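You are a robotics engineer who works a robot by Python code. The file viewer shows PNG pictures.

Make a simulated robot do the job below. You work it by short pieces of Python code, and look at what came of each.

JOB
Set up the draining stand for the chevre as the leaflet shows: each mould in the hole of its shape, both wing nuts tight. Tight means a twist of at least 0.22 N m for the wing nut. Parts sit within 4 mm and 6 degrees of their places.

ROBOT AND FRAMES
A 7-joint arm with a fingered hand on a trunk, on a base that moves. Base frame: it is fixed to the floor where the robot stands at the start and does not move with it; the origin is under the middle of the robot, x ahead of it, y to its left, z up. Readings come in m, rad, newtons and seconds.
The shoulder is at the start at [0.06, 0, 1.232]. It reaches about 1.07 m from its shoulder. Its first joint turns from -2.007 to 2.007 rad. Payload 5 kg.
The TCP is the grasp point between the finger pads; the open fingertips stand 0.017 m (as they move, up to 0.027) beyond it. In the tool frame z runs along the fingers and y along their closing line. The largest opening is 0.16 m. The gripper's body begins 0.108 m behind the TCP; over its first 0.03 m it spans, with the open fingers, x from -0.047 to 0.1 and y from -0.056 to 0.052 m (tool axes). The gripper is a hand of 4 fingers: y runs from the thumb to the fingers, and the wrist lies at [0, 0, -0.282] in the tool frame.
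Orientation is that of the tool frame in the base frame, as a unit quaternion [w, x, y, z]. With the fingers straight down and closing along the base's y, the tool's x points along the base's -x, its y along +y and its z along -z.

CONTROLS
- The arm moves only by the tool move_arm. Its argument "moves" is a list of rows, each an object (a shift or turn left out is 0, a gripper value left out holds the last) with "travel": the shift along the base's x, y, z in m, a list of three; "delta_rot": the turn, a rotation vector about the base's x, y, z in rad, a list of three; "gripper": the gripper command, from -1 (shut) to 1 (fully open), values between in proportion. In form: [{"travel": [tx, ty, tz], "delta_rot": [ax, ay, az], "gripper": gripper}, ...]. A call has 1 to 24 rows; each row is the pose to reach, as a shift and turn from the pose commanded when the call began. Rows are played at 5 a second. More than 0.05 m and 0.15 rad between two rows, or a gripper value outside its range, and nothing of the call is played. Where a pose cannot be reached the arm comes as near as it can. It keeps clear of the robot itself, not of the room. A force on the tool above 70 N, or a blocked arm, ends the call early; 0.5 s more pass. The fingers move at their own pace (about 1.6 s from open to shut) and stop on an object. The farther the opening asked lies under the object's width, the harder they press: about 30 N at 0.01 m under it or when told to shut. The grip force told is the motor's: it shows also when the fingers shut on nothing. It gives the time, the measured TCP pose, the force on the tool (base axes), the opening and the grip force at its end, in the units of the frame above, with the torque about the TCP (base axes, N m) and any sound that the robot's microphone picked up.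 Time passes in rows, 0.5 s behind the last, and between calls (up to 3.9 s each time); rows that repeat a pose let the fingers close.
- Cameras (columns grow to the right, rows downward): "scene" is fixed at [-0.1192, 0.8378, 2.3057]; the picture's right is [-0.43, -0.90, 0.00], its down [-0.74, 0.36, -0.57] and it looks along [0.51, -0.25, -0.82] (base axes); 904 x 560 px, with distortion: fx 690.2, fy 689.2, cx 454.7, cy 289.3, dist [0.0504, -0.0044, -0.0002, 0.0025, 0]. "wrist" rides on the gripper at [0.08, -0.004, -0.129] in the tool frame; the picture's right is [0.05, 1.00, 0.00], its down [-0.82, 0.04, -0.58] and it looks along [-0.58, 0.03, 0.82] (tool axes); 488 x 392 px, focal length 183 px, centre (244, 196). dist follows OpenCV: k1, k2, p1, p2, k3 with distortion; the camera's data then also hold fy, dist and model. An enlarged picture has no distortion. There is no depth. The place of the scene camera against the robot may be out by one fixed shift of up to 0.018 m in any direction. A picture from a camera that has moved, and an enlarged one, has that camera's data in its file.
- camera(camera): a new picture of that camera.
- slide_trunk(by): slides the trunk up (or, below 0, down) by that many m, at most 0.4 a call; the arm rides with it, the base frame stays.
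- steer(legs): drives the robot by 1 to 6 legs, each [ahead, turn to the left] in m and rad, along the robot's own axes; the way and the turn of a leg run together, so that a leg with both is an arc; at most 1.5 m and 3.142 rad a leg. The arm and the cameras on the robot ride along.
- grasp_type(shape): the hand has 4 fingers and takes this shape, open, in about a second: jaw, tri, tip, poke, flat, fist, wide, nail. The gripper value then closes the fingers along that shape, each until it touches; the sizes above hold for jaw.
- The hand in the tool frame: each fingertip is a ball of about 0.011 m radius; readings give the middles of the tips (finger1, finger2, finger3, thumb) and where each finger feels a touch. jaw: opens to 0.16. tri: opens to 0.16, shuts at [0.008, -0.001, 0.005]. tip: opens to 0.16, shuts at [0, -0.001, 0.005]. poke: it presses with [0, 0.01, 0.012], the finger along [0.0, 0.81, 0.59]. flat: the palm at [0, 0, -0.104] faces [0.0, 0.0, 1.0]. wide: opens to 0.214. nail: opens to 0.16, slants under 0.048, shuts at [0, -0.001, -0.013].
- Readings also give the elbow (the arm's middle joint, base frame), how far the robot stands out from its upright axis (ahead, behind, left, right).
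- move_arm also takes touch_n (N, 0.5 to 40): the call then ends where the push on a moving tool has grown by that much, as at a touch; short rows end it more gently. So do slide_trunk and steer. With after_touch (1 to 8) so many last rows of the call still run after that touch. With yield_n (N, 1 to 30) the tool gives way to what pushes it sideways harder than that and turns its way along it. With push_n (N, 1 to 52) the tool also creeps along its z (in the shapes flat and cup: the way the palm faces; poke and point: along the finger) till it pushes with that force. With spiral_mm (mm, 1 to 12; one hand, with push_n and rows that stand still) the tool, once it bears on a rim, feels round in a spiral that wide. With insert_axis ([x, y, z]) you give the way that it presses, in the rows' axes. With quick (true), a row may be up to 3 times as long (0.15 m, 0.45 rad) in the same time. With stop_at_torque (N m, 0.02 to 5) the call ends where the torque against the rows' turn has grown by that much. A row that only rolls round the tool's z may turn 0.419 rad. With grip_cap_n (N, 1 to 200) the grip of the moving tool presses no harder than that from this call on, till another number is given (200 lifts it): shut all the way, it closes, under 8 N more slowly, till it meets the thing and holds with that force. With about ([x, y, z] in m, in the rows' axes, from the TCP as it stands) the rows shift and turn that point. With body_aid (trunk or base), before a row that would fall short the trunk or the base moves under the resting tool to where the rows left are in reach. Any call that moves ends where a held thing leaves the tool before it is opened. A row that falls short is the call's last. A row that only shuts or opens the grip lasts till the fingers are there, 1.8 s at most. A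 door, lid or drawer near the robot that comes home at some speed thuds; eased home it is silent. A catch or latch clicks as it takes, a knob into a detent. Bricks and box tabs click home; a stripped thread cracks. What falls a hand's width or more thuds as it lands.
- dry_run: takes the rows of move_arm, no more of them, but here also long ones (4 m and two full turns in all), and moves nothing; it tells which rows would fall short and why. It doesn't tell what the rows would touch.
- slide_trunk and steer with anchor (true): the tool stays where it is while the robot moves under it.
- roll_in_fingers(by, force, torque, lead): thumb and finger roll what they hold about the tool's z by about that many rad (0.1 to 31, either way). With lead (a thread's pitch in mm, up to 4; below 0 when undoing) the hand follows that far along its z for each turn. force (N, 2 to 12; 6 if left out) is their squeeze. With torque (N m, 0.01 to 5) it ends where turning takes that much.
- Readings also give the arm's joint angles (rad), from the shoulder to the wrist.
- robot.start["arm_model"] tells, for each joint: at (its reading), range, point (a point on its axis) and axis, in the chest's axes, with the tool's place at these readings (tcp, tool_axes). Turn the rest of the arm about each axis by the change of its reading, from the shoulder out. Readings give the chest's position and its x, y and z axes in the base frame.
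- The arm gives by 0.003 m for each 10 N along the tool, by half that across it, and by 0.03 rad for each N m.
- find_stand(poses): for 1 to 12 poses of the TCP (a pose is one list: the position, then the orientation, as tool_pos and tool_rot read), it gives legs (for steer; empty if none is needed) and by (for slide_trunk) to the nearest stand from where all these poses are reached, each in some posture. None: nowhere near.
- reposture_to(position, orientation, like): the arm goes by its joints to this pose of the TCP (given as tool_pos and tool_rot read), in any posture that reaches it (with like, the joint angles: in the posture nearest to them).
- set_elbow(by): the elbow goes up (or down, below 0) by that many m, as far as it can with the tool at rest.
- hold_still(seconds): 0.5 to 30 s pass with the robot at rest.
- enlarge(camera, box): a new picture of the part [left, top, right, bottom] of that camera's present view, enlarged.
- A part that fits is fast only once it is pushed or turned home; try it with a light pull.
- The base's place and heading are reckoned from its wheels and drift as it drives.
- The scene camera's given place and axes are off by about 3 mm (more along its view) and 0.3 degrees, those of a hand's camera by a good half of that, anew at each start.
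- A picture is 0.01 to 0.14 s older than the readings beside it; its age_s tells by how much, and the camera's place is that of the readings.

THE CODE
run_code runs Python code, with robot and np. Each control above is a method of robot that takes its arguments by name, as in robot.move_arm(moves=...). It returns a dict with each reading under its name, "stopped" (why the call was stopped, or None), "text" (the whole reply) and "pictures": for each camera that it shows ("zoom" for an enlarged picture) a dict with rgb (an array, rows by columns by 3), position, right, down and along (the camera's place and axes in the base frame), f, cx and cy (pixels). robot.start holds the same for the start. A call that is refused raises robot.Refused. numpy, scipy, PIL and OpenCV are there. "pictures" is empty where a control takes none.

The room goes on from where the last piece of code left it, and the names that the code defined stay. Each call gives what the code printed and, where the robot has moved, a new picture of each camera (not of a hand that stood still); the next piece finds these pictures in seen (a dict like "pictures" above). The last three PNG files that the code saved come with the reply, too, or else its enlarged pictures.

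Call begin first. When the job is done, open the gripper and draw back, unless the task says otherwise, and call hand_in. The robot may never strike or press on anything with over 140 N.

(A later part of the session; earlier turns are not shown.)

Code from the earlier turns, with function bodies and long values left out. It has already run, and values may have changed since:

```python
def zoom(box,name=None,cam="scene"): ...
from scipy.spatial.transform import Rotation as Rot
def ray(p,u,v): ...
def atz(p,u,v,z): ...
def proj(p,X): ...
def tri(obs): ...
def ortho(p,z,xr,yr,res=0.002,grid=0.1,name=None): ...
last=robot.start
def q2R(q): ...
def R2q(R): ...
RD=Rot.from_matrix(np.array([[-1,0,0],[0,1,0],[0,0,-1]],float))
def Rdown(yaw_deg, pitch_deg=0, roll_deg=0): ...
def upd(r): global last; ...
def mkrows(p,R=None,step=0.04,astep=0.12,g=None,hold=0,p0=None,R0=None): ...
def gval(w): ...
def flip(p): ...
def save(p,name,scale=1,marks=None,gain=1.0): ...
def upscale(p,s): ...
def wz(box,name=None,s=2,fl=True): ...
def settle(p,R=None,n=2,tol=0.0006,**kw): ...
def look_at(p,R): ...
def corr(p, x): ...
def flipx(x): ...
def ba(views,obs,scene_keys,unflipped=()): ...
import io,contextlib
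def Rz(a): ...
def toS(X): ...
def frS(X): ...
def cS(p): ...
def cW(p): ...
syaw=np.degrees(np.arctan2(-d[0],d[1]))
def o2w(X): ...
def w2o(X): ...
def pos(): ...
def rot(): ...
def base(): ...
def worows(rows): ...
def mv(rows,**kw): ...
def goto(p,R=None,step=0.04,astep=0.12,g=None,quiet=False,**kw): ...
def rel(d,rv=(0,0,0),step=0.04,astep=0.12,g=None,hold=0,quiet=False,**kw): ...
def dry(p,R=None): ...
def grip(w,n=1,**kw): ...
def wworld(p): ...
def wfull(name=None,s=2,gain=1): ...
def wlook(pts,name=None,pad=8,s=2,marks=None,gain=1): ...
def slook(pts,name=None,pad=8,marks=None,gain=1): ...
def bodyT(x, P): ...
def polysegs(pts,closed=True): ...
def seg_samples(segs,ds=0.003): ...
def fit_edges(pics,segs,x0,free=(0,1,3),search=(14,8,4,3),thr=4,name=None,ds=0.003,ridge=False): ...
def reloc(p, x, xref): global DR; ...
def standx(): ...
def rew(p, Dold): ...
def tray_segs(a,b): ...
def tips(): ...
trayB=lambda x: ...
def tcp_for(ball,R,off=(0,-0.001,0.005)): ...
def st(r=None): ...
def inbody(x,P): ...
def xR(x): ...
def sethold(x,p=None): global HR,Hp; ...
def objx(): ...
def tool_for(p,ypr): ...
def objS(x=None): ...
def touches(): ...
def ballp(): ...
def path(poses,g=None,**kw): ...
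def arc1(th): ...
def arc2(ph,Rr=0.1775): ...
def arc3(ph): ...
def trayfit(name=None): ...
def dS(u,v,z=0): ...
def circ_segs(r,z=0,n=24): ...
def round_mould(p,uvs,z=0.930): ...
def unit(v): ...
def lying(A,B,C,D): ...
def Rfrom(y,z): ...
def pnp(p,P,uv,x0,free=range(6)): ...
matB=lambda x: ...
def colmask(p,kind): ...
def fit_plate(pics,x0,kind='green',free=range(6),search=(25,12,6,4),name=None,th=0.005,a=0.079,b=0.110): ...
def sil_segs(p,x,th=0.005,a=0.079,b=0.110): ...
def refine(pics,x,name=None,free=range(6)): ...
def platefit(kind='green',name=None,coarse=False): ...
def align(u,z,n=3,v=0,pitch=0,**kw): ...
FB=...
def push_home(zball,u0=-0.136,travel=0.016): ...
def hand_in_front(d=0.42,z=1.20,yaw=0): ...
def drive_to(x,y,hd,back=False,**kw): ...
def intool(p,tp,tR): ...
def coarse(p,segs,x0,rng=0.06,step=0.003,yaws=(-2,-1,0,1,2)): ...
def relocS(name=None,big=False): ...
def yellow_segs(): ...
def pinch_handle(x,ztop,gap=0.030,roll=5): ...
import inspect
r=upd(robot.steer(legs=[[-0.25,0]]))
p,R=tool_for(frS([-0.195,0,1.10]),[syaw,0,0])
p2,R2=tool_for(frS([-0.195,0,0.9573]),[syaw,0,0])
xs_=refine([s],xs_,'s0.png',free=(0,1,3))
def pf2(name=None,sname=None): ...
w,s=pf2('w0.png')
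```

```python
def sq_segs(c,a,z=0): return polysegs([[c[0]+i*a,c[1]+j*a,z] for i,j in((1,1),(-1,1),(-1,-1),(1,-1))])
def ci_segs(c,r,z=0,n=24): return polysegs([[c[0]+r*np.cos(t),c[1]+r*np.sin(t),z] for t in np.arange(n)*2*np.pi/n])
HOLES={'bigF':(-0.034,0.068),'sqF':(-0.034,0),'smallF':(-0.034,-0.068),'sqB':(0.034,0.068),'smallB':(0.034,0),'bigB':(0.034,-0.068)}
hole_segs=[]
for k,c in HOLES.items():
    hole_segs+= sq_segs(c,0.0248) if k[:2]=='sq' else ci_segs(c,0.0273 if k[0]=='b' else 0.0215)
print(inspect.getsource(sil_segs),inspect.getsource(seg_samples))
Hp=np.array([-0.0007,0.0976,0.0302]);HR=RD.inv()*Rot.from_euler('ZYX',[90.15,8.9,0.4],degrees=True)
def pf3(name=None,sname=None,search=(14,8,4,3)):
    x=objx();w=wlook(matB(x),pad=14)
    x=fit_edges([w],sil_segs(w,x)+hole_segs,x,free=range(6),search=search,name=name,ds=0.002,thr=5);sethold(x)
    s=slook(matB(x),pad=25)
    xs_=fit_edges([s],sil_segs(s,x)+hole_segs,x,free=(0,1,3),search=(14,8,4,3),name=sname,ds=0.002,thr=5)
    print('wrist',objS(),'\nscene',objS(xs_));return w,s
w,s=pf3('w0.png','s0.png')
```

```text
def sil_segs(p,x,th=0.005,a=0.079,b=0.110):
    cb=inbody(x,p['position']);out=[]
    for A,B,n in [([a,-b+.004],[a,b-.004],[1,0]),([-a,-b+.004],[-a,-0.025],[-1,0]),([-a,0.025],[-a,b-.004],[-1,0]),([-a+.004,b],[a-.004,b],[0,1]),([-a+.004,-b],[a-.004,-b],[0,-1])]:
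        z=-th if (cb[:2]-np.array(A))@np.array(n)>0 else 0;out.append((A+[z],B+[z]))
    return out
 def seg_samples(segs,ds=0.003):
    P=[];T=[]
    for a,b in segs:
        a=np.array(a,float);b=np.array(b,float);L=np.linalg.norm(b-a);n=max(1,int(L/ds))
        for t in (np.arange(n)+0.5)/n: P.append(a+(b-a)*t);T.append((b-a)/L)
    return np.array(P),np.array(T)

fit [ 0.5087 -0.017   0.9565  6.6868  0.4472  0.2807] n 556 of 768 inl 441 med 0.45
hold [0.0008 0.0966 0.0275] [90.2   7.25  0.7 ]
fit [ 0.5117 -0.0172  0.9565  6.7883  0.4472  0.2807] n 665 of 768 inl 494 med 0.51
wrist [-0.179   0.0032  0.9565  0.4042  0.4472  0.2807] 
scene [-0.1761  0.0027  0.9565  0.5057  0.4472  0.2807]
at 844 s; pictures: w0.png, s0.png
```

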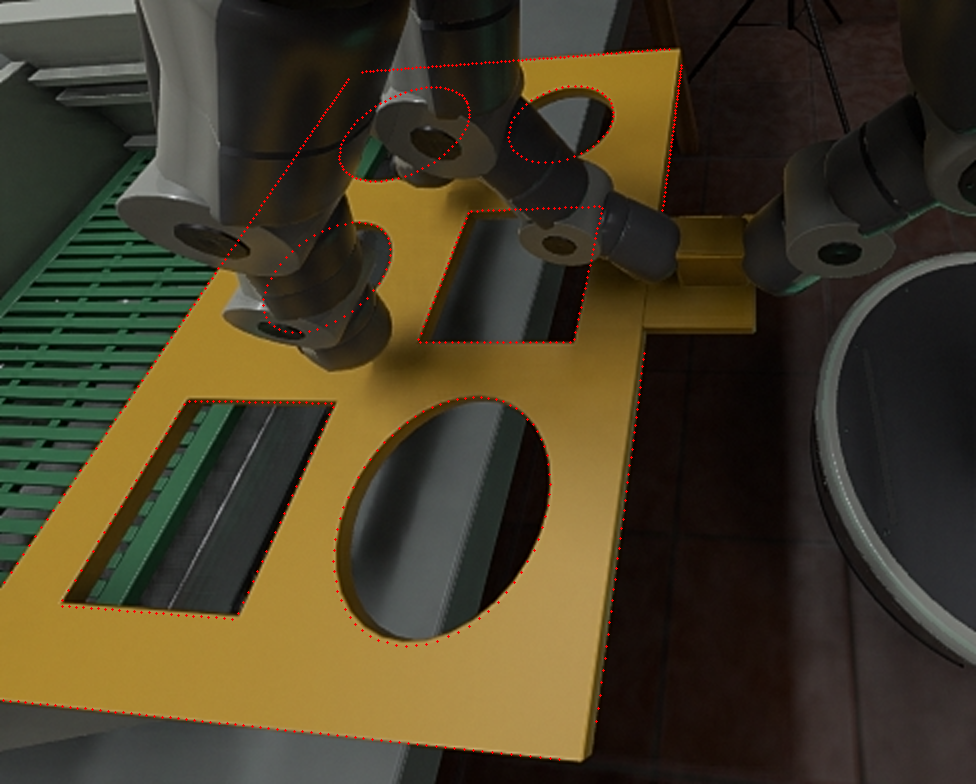

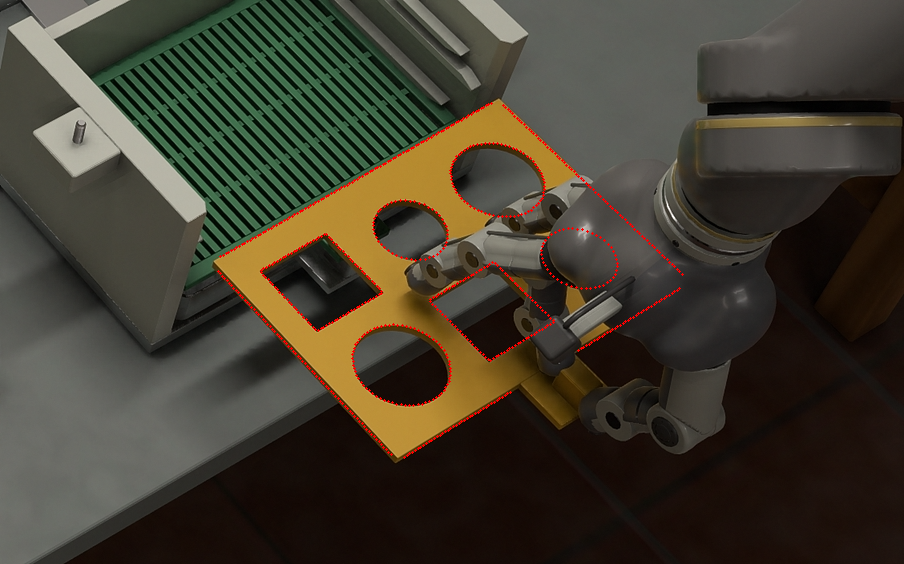

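```python
align(-0.173,0.9575,n=4,touch_n=4)
w,s=pf3('w0.png','s0.png');st()
```

```text
aligned [-0.173  -0.      0.9579 -0.0245 -0.0163 -0.0458]
fit [ 0.5149 -0.0212  0.9575  6.226   0.0324 -0.1966] n 562 of 768 inl 449 med 0.46
hold [-0.0008  0.0962  0.0278] [90.17  7.29  0.55]
fit [ 0.5167 -0.02    0.9575  6.3456  0.0324 -0.1966] n 666 of 768 inl 517 med 0.42
wrist [-0.1733 -0.0017  0.9575 -0.0566  0.0324 -0.1966] 
scene [-0.1714 -0.0007  0.9575  0.063   0.0324 -0.1966]
t 845.6 pos [ 0.4164 -0.0307  0.9729] S [-0.2723 -0.0003] ypr [-83.9  -0.7   7.3] Fs [ 0.4  1.1 -1.6] Ms [ 0.    0.1  -0.01] gap 0.0209 gf 30.0  {'touch': [None, [-0.0004, 0.0109, 0.004], None, [0.0004, -0.0117, 0.0036]]}
at 846 s; pictures: scene, wrist, w0.png, s0.png
```

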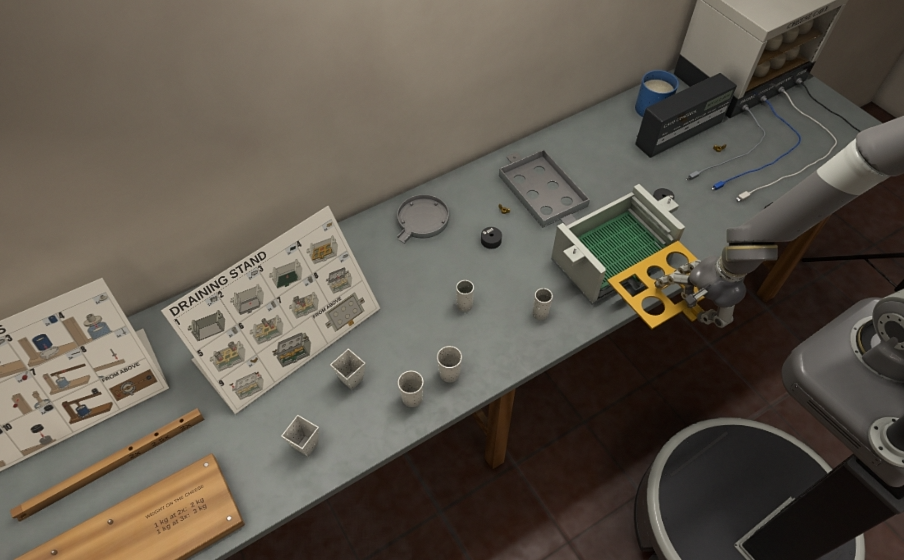

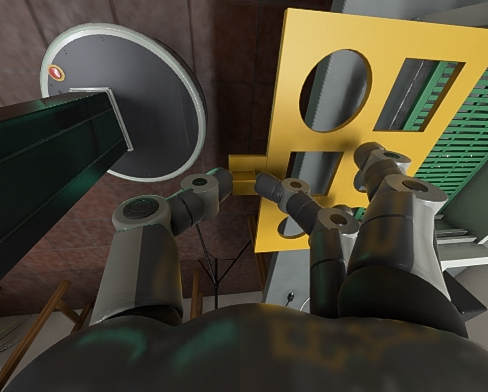

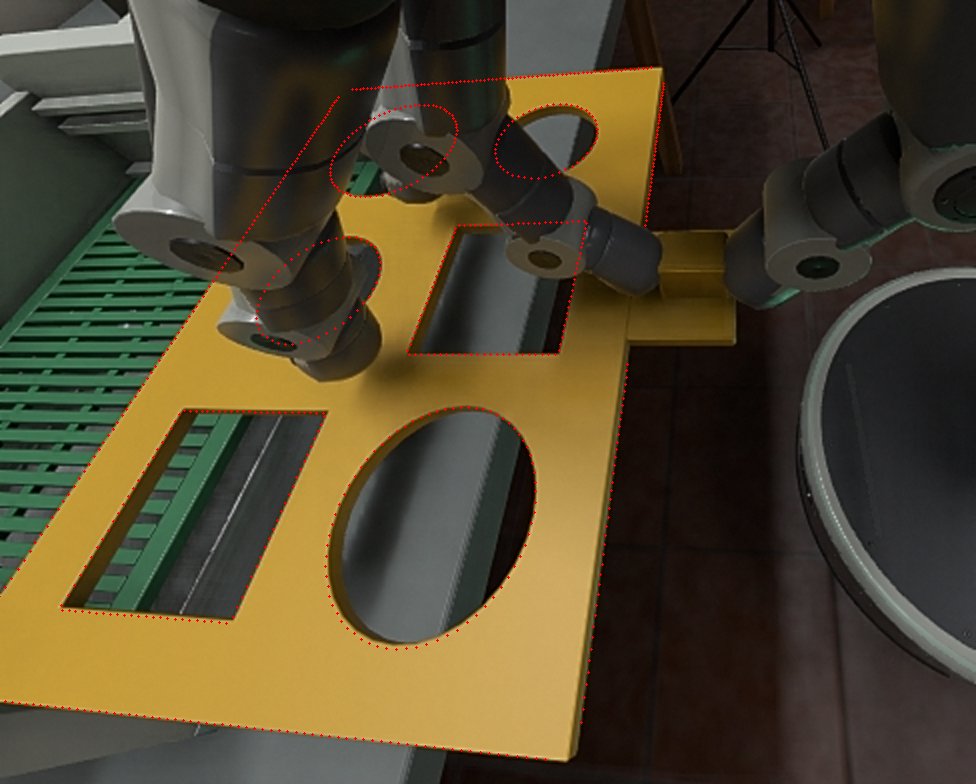

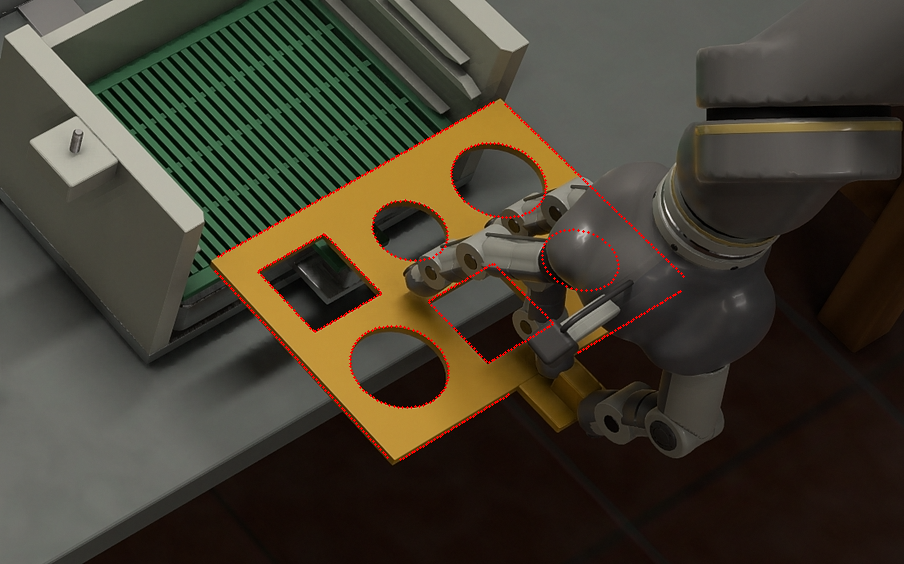

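```python
r=rel(dS(0.006,0.001),step=0.003,quiet=True)
r=rel(dS(0.036,0),step=0.002,touch_n=3);print(objS())
w,s=pf3(None,None)
slook([frS([-0.09,-0.11,0.93]),frS([0.0,-0.11,0.99])],'s0.png')
slook([frS([-0.09,0.11,0.93]),frS([0.0,0.11,0.99])],'s1.png')
wfull('w0.png')
```

```text
t 850.7 pos [ 0.4574 -0.0237  0.972 ] S [-0.2307  0.0021] ypr [-83.8  -0.6   7.2] Fs [ 0.3 -0.2 -0.7] Ms [ 0.01  0.05 -0.03] gap 0.0209 gf 30.0  {'touch': [None, [0.0, 0.0095, 0.0042], None, [0.0008, -0.0129, 0.0041]]}
[-0.1318  0.0009  0.9564  0.0337  0.1041 -0.1171]
fit [ 0.5561 -0.014   0.9581  6.3819 -0.6104 -0.0059] n 561 of 768 inl 446 med 0.52
hold [-0.0008  0.0966  0.0262] [90.23  6.58  0.67]
fit [ 0.5585 -0.0143  0.9581  6.4738 -0.6104 -0.0059] n 642 of 768 inl 479 med 0.49
wrist [-0.1316  0.001   0.9581  0.0993 -0.6104 -0.0059] 
scene [-0.1292  0.0005  0.9581  0.1912 -0.6104 -0.0059]
at 851 s; pictures: scene, wrist, s0.png, s1.png, w0.png
```

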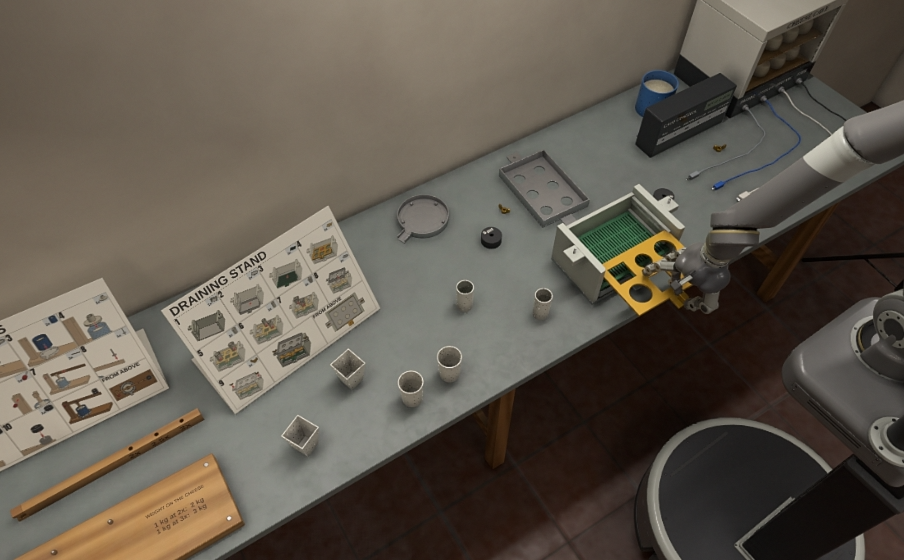

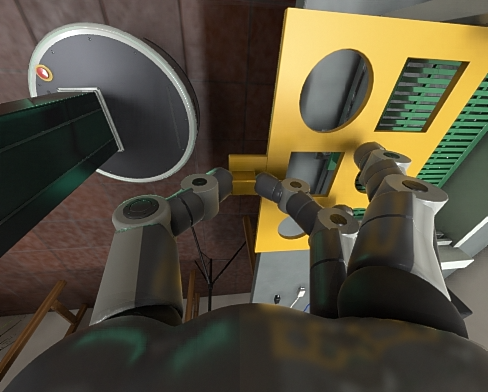

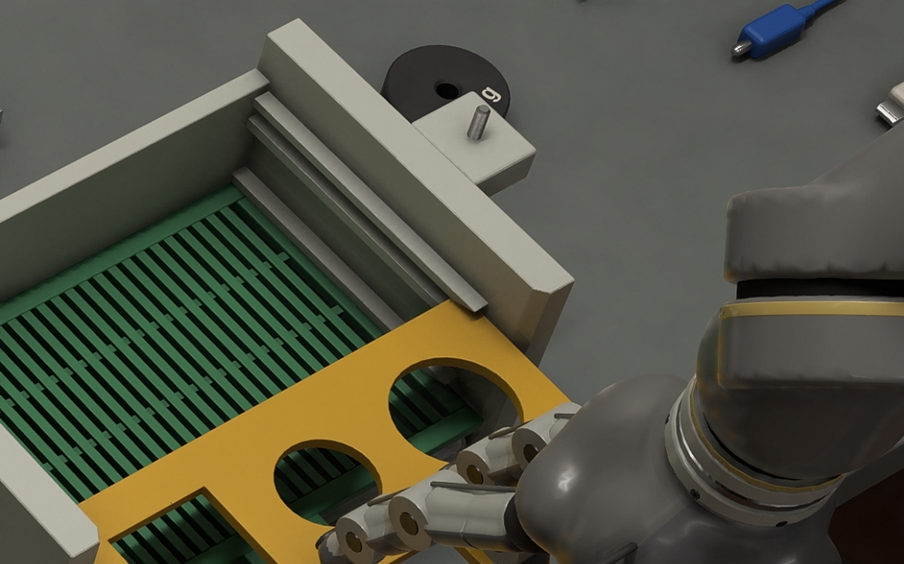

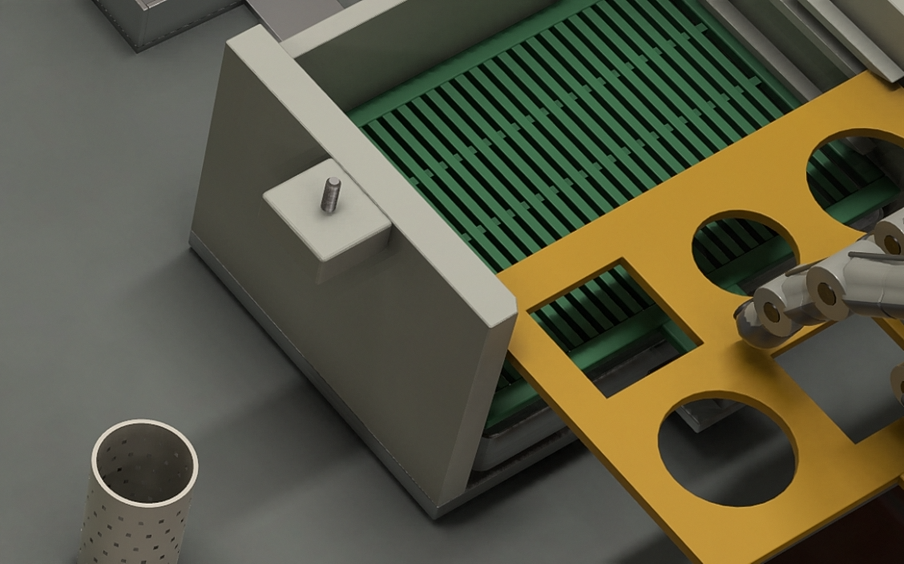

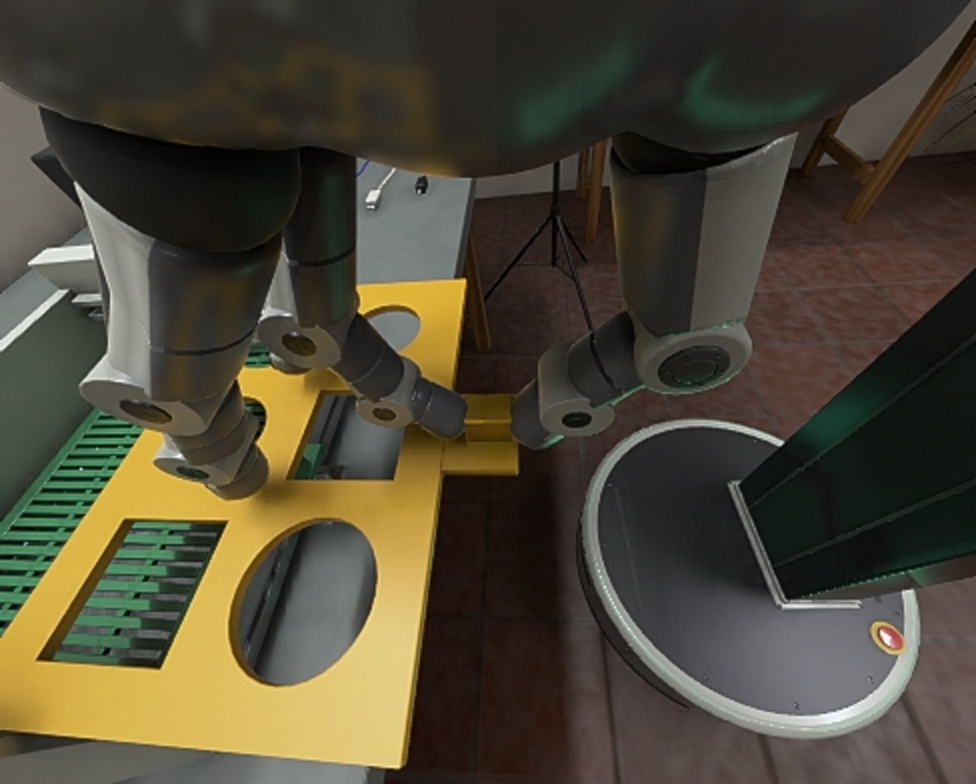

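```python
r=rel(dS(0.06,-0.0005),step=0.003,touch_n=3.5);print(objS())
if not r['stopped']:
    r=rel(dS(0.058,0),step=0.003,touch_n=3.5);print(objS())
w,s=pf3('w0.png','s0.png')
```

```text
t 855.2 pos [ 0.5179 -0.0182  0.9727] S [-0.1701  0.001 ] ypr [-83.9  -0.7   7.1] Fs [-0.8 -0.2  2. ] Ms [-0.04  0.1  -0.03] gap 0.021 gf 29.8  {'touch': [None, [0.0004, 0.0108, 0.0043], None, [-0.0006, -0.0121, 0.0037]]}
[-0.0709 -0.0002  0.9586  0.0948 -0.5249 -0.0819]
t 856.9 pos [ 0.5287 -0.0174  0.973 ] S [-0.1592  0.0006] ypr [-83.9  -0.8   7.2] Fs [-0.8 -0.2 -0.4] Ms [0.02 0.12 0.  ] gap 0.0208 gf 29.9 STOP: stopped in row 6: the force on the tool changed by as much as was asked; the commanded pose now lies on the row's line, as far along as the tool got {'touch': [None, [0.0, 0.0102, 0.0037], None, [0.0002, -0.0121, 0.0044]], 'stopped in row 6': "the force on the tool changed by as much as was asked; the commanded pose now lies on the row's line, as far along as the tool got"}
[-0.0601 -0.0006  0.9591  0.0908 -0.6009 -0.1674]
fit [ 0.6276 -0.0083  0.9583  6.2531 -0.9857 -0.2245] n 517 of 768 inl 460 med 0.41
hold [-0.0013  0.0967  0.027 ] [90.1   6.2   0.59]
fit [ 0.6301 -0.0075  0.9583  6.318  -0.9857 -0.2245] n 652 of 768 inl 473 med 0.32
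wrist [-0.0599 -0.0011  0.9583 -0.0295 -0.9857 -0.2245] 
scene [-0.0573 -0.0007  0.9583  0.0354 -0.9857 -0.2245]
at 857 s; pictures: scene, wrist, w0.png, s0.png
```

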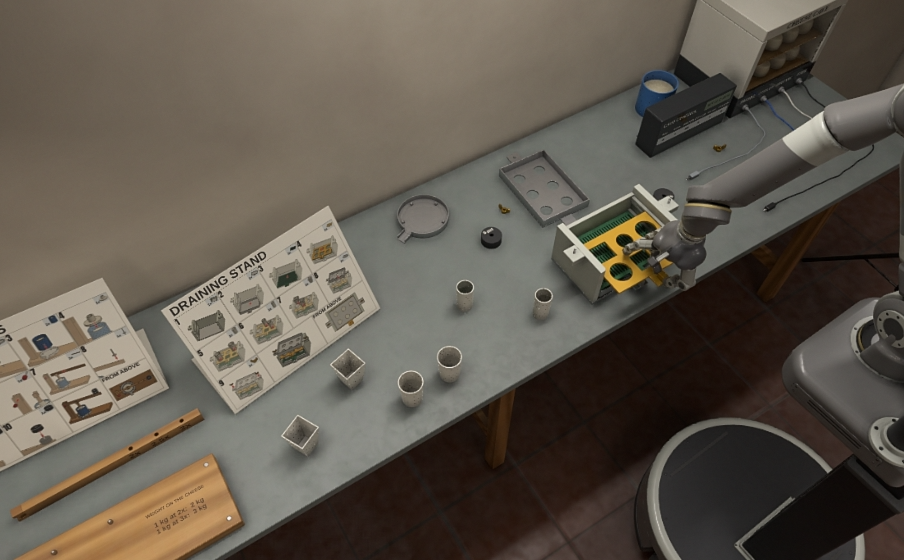

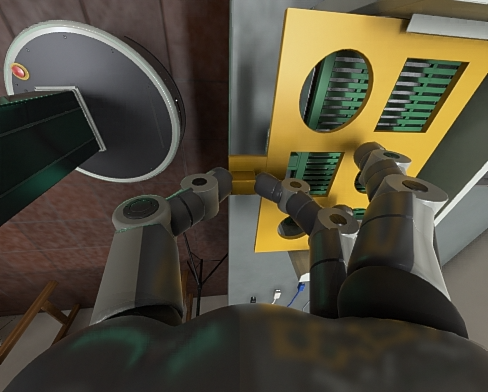

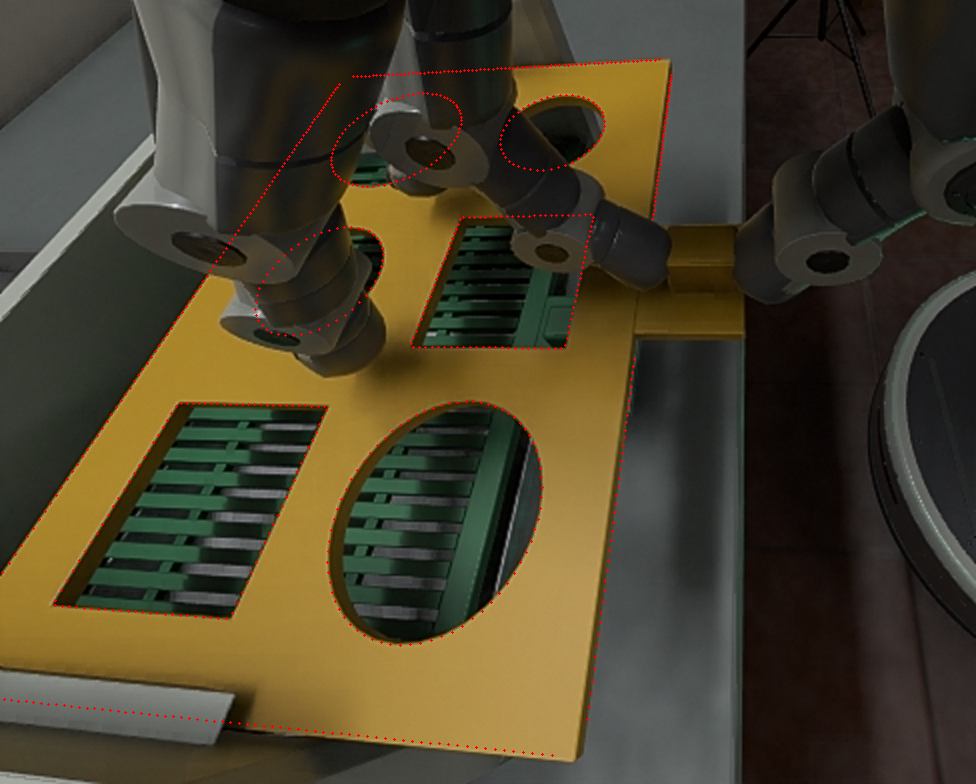

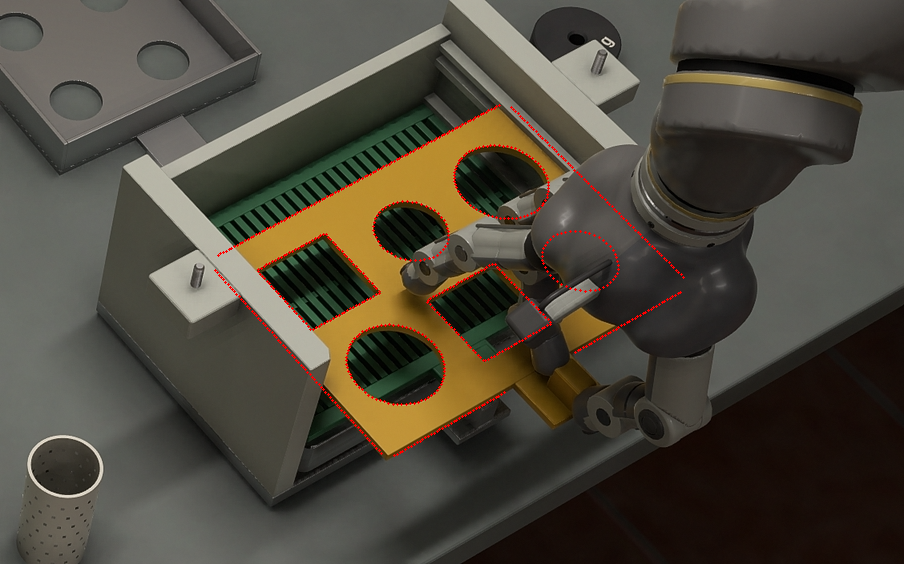

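```python
r=rel(dS(0.046,0.0005,0.0008),step=0.003,touch_n=5);print(objS())
w,s=pf3(None,'s0.png')
```

```text
t 859.5 pos [ 0.5533 -0.0139  0.9745] S [-0.1344  0.0014] ypr [-83.9  -0.8   7.2] Fs [ 0.3 -0.5  0.2] Ms [-0.02  0.12  0.04] gap 0.0208 gf 29.9 STOP: stopped in row 10: the force on the tool changed by as much as was asked; the commanded pose now lies on the row's line, as far along as the tool got {'touch': [None, [0.0001, 0.0098, 0.0039], None, [-0.0002, -0.0124, 0.0039]], 'stopped in row 10': "the force on the tool changed by as much as was asked; the commanded pose now lies on the row's line, as far along as the tool got"}
[-0.0351 -0.0004  0.9598 -0.0295 -0.9857 -0.2245]
fit [ 0.6524 -0.0056  0.958   6.4052 -0.864  -0.2447] n 515 of 768 inl 442 med 0.35
hold [-0.0021  0.0966  0.0288] [90.25  6.32  0.59]
fit [ 0.6549 -0.0053  0.958   6.5294 -0.864  -0.2447] n 646 of 768 inl 479 med 0.33
wrist [-0.0349 -0.0012  0.958   0.1226 -0.864  -0.2447] 
scene [-0.0324 -0.0012  0.958   0.2469 -0.864  -0.2447]
at 859 s; pictures: scene, wrist, s0.png
```

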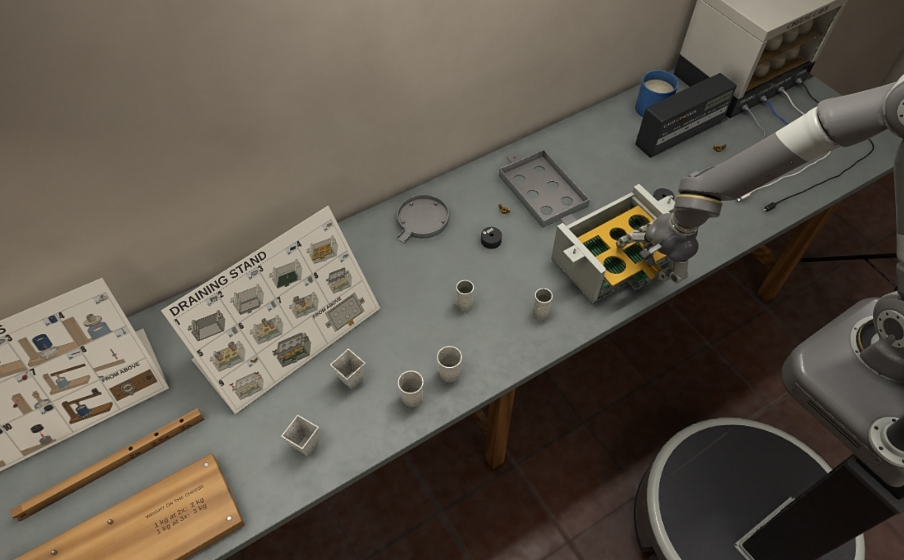

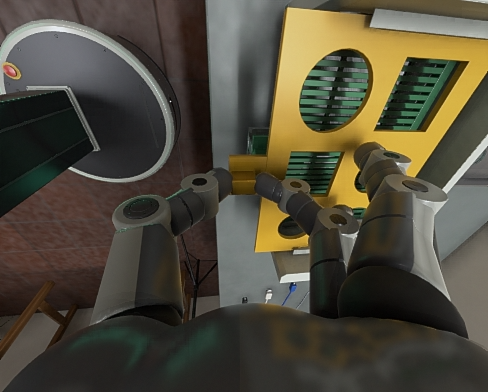

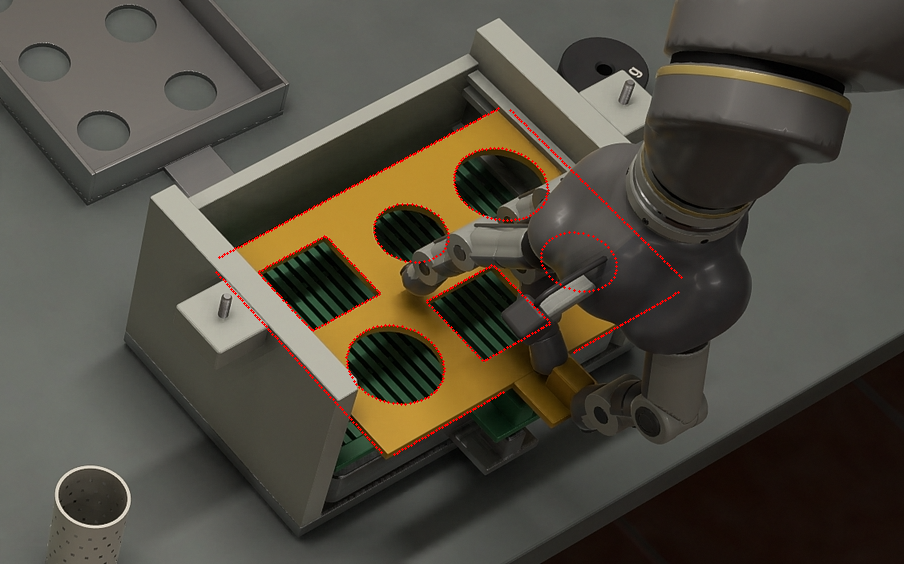

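```python
r=rel(dS(0.024,0.0007,0),step=0.002,touch_n=6);print(objS())
w,s=pf3(None,'s0.png')
```

```text
t 862.8 pos [ 0.5762 -0.0116  0.9754] S [-0.1114  0.0012] ypr [-83.9  -0.8   7.2] Fs [ 1.2 -0.3  2. ] Ms [ 0.    0.09 -0.02] gap 0.0208 gf 30.2 STOP: stopped in row 13: the force on the tool changed by as much as was asked; the commanded pose now lies on the row's line, as far along as the tool got {'touch': [None, [0.0006, 0.0104, 0.0035], None, [-0.0005, -0.0121, 0.0043]], 'stopped in row 13': "the force on the tool changed by as much as was asked; the commanded pose now lies on the row's line, as far along as the tool got"}
[-0.0119 -0.0014  0.9589  0.1226 -0.864  -0.2447]
fit [ 0.6736 -0.0025  0.9586  6.1944 -0.6468 -0.2722] n 492 of 768 inl 421 med 0.32
hold [-0.0012  0.0949  0.0289] [90.04  6.54  0.54]
fit [ 0.6763 -0.002   0.9586  6.1975 -0.6468 -0.2722] n 632 of 768 inl 461 med 0.37
wrist [-0.0136 -0.0005  0.9586 -0.0882 -0.6468 -0.2722] 
scene [-0.0108 -0.0002  0.9586 -0.0851 -0.6468 -0.2722]
at 863 s; pictures: scene, wrist, s0.png
```

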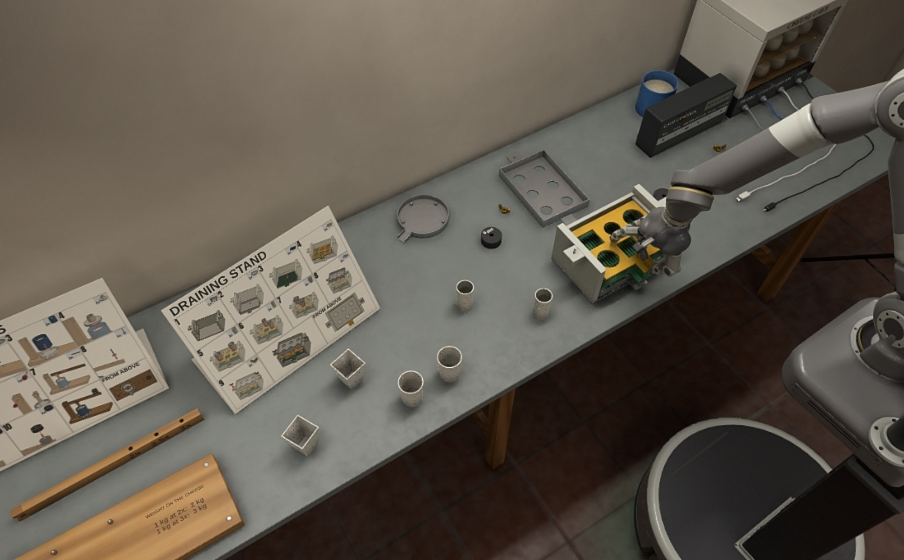

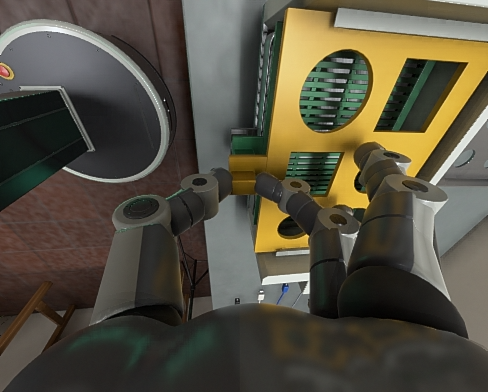

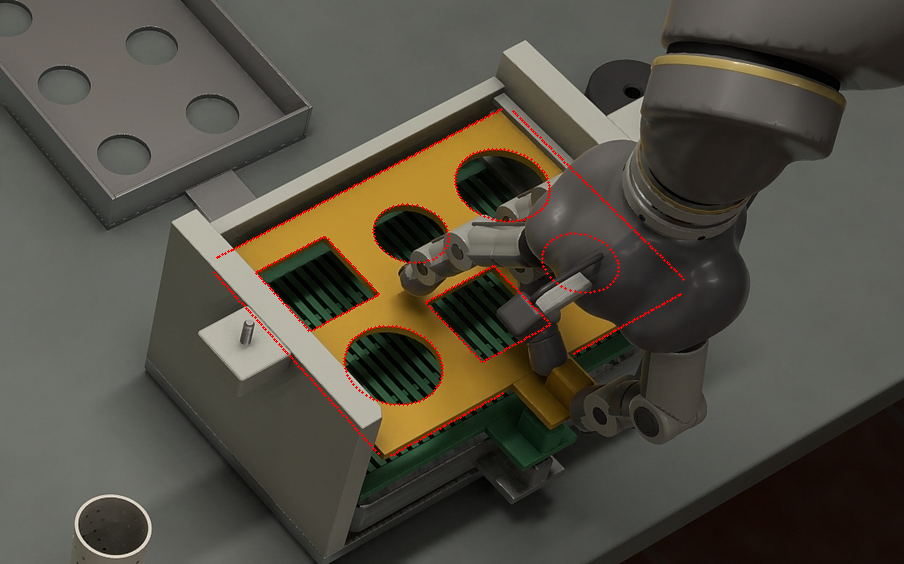

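```python
grip(0.034,n=2)
rel([0,0,0.03],step=0.005,touch_n=5,quiet=True);goto(np.r_[pos()[:2],1.12],quiet=True)
upd(robot.grasp_type(shape='wide'))
look_at(frS([-0.06,0,1.14]),Rdown(syaw,-10))
w=relocS('w0.png',big=True)
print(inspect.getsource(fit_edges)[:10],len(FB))
xp=fit_edges([w],FB+hole_segs,np.r_[frS([-0.011,0,0.9563]),syaw,0,0],name='w1.png');print(objS(xp))
```

```text
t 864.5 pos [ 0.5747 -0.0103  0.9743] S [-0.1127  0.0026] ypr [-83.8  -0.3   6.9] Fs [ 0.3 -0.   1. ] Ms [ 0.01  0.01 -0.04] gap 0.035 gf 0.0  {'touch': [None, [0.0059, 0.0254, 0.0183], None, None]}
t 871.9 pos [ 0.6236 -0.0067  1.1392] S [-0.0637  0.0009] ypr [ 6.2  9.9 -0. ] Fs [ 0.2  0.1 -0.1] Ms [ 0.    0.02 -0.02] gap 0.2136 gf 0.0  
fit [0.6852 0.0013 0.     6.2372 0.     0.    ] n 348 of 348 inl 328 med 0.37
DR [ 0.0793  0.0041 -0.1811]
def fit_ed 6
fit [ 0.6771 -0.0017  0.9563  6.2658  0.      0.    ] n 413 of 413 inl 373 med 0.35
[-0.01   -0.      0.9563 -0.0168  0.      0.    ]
at 872 s; pictures: scene, wrist, w0.png, w1.png
```

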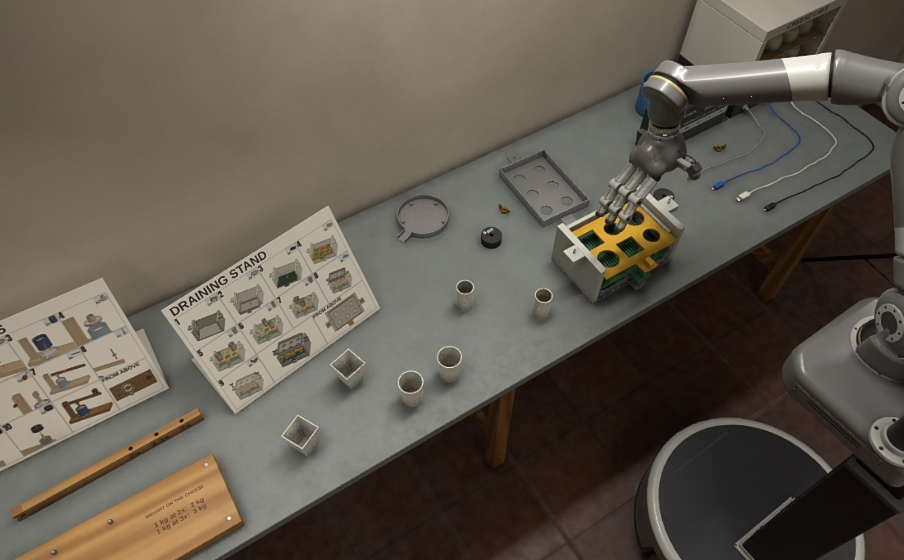

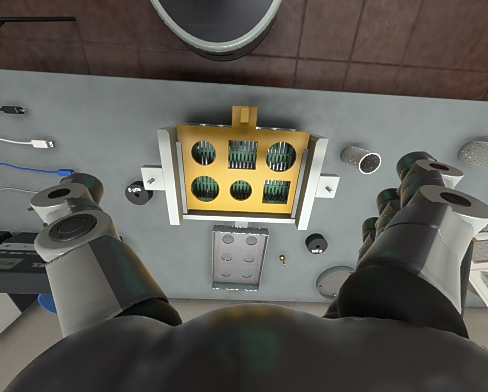

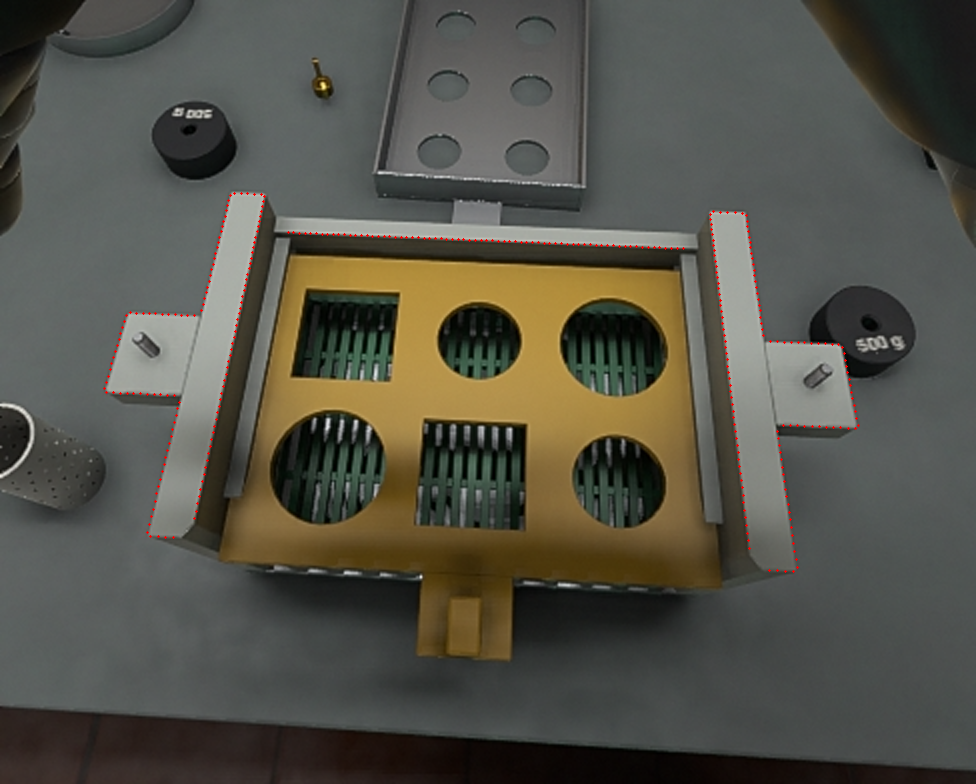

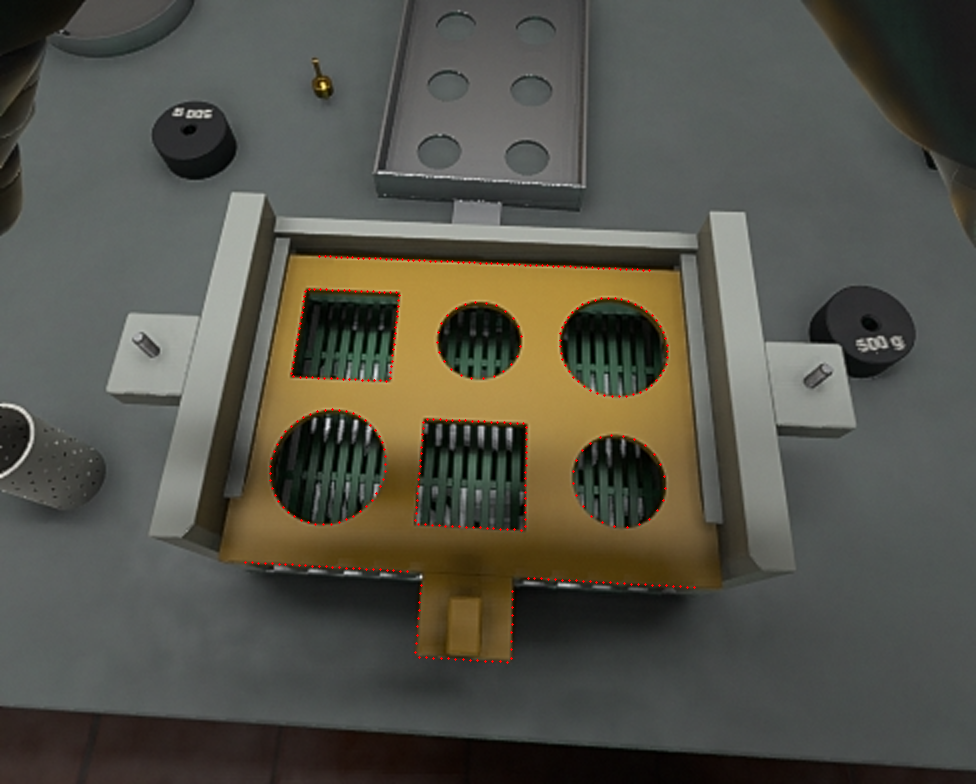

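```python
w=push_home(0.967,u0=-0.139,travel=0.019)
xp=fit_edges([w],FB+hole_segs,np.r_[frS([-0.004,0,0.9563]),syaw,0,0],name='w1.png');print(objS(xp))
```

```text
t 875.9 pos [ 0.6256 -0.0085  1.1391] S [-0.062  -0.0012] ypr [ 6.3  9.9 -0. ] Fs [ 0.1 -0.1  0. ] Ms [0.   0.01 0.02] gap 0.0065 gf 0.0  
t 879.5 pos [ 0.5217 -0.0256  0.9961] S [-0.1671 -0.0068] ypr [ 6.4 -0.2  0.1] Fs [-0.1  0.2 -0.1] Ms [ 0.03  0.03 -0.03] gap 0.0049 gf 0.0  
t 882.1 pos [ 0.5197 -0.0267  0.9718] S [-0.1692 -0.0077] ypr [6.4 0.3 0. ] Fs [-0.2 -0.3 -0.3] Ms [ 0.03 -0.02  0.  ] gap 0.0049 gf 0.1  
[-0.1387  0.0057  0.9654]
t 886.7 pos [ 0.535  -0.0255  0.9719] S [-0.1538 -0.0081] ypr [6.5 0.3 0. ] Fs [-3.2  0.6  0. ] Ms [-0.   -0.01  0.09] gap 0.005 gf 0.1 STOP: stopped in row 19: the force on the tool changed by as much as was asked; the commanded pose now lies on the row's line, as far along as the tool got {'touch': [None, None, [-0.0395, 0.0138, 0.0054], None], 'stopped in row 19': "the force on the tool changed by as much as was asked; the commanded pose now lies on the row's line, as far along as the tool got"}
[-0.1238  0.0057  0.9662]
t 891.4 pos [ 0.6278 -0.0056  1.1192] S [-0.0594  0.0015] ypr [ 5.9 10.   0.2] Fs [ 0.1 -0.3  0. ] Ms [ 0.01 -0.02 -0.02] gap 0.2137 gf 0.0  
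fit [ 0.6872 -0.002   0.      6.2529  0.      0.    ] n 348 of 348 inl 347 med 0.39
DR [ 0.0791  0.0052 -0.1514]
fit [ 0.6835 -0.0002  0.9563  6.2786  0.      0.    ] n 413 of 413 inl 355 med 0.58
[-0.0034  0.0007  0.9563 -0.004   0.      0.    ]
at 891 s; pictures: scene, wrist, w1.png
```

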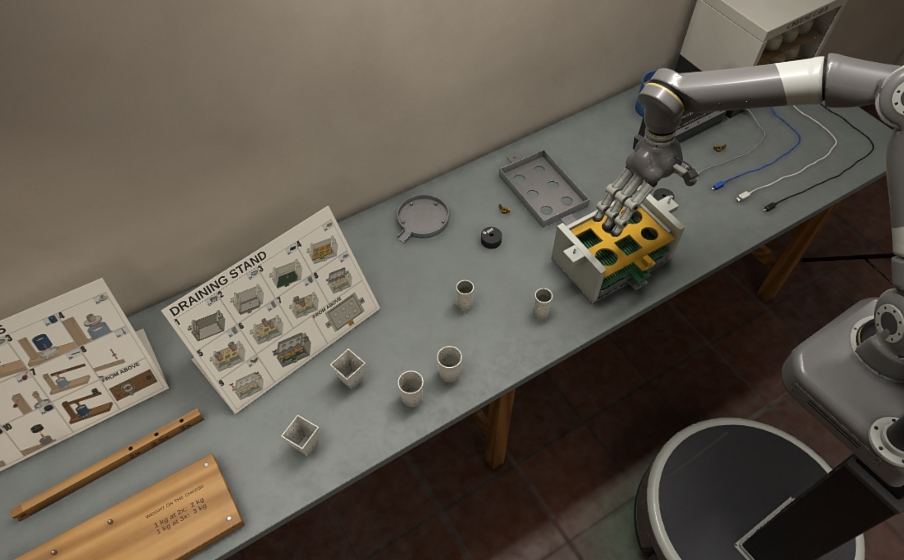

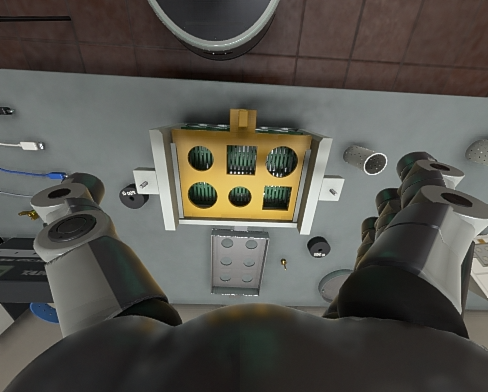

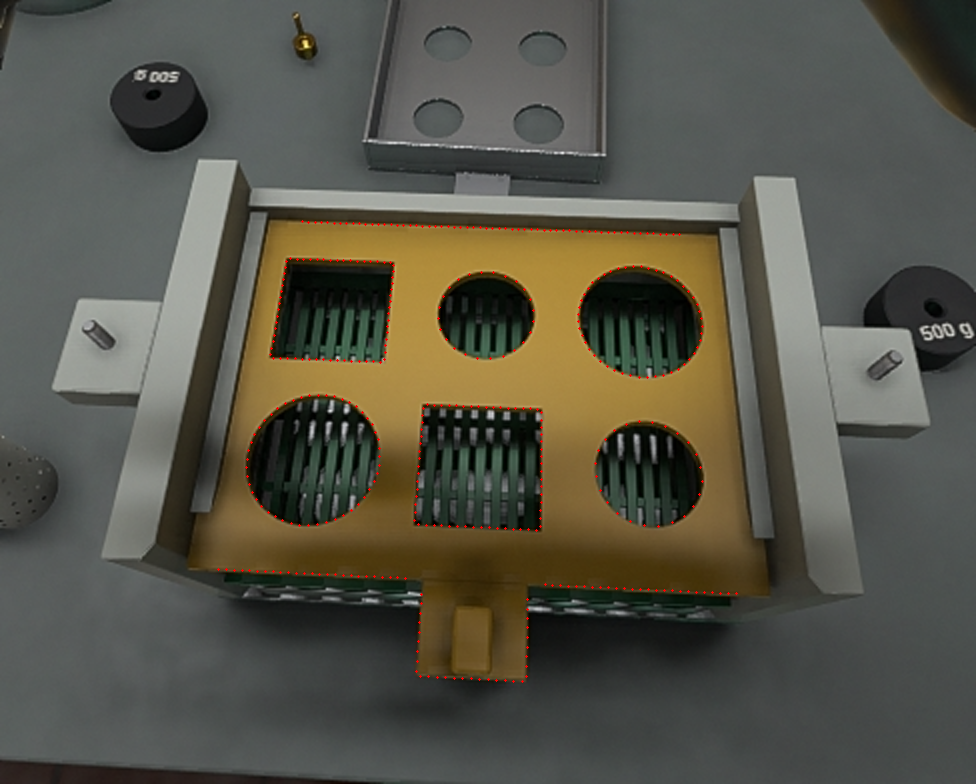

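```python
xplate=xp.copy()
q=zoom([195,285,345,385],'l0.png');q=zoom([255,235,385,345],'l1.png');q=zoom([215,320,335,415],'l2.png')
import os;print(sorted(os.listdir('.')))
```

```text
['.link', '.mark', '.new', '.shown', 'a.png', 'b.png', 'c.png', 'l0.png', 'l1.png', 'l2.png', 'now.json', 'pics', 'printed.txt', 's0.png', 's1.png', 'w0.png', 'w1.png']
at 891 s; pictures: l0.png, l1.png, l2.png
```

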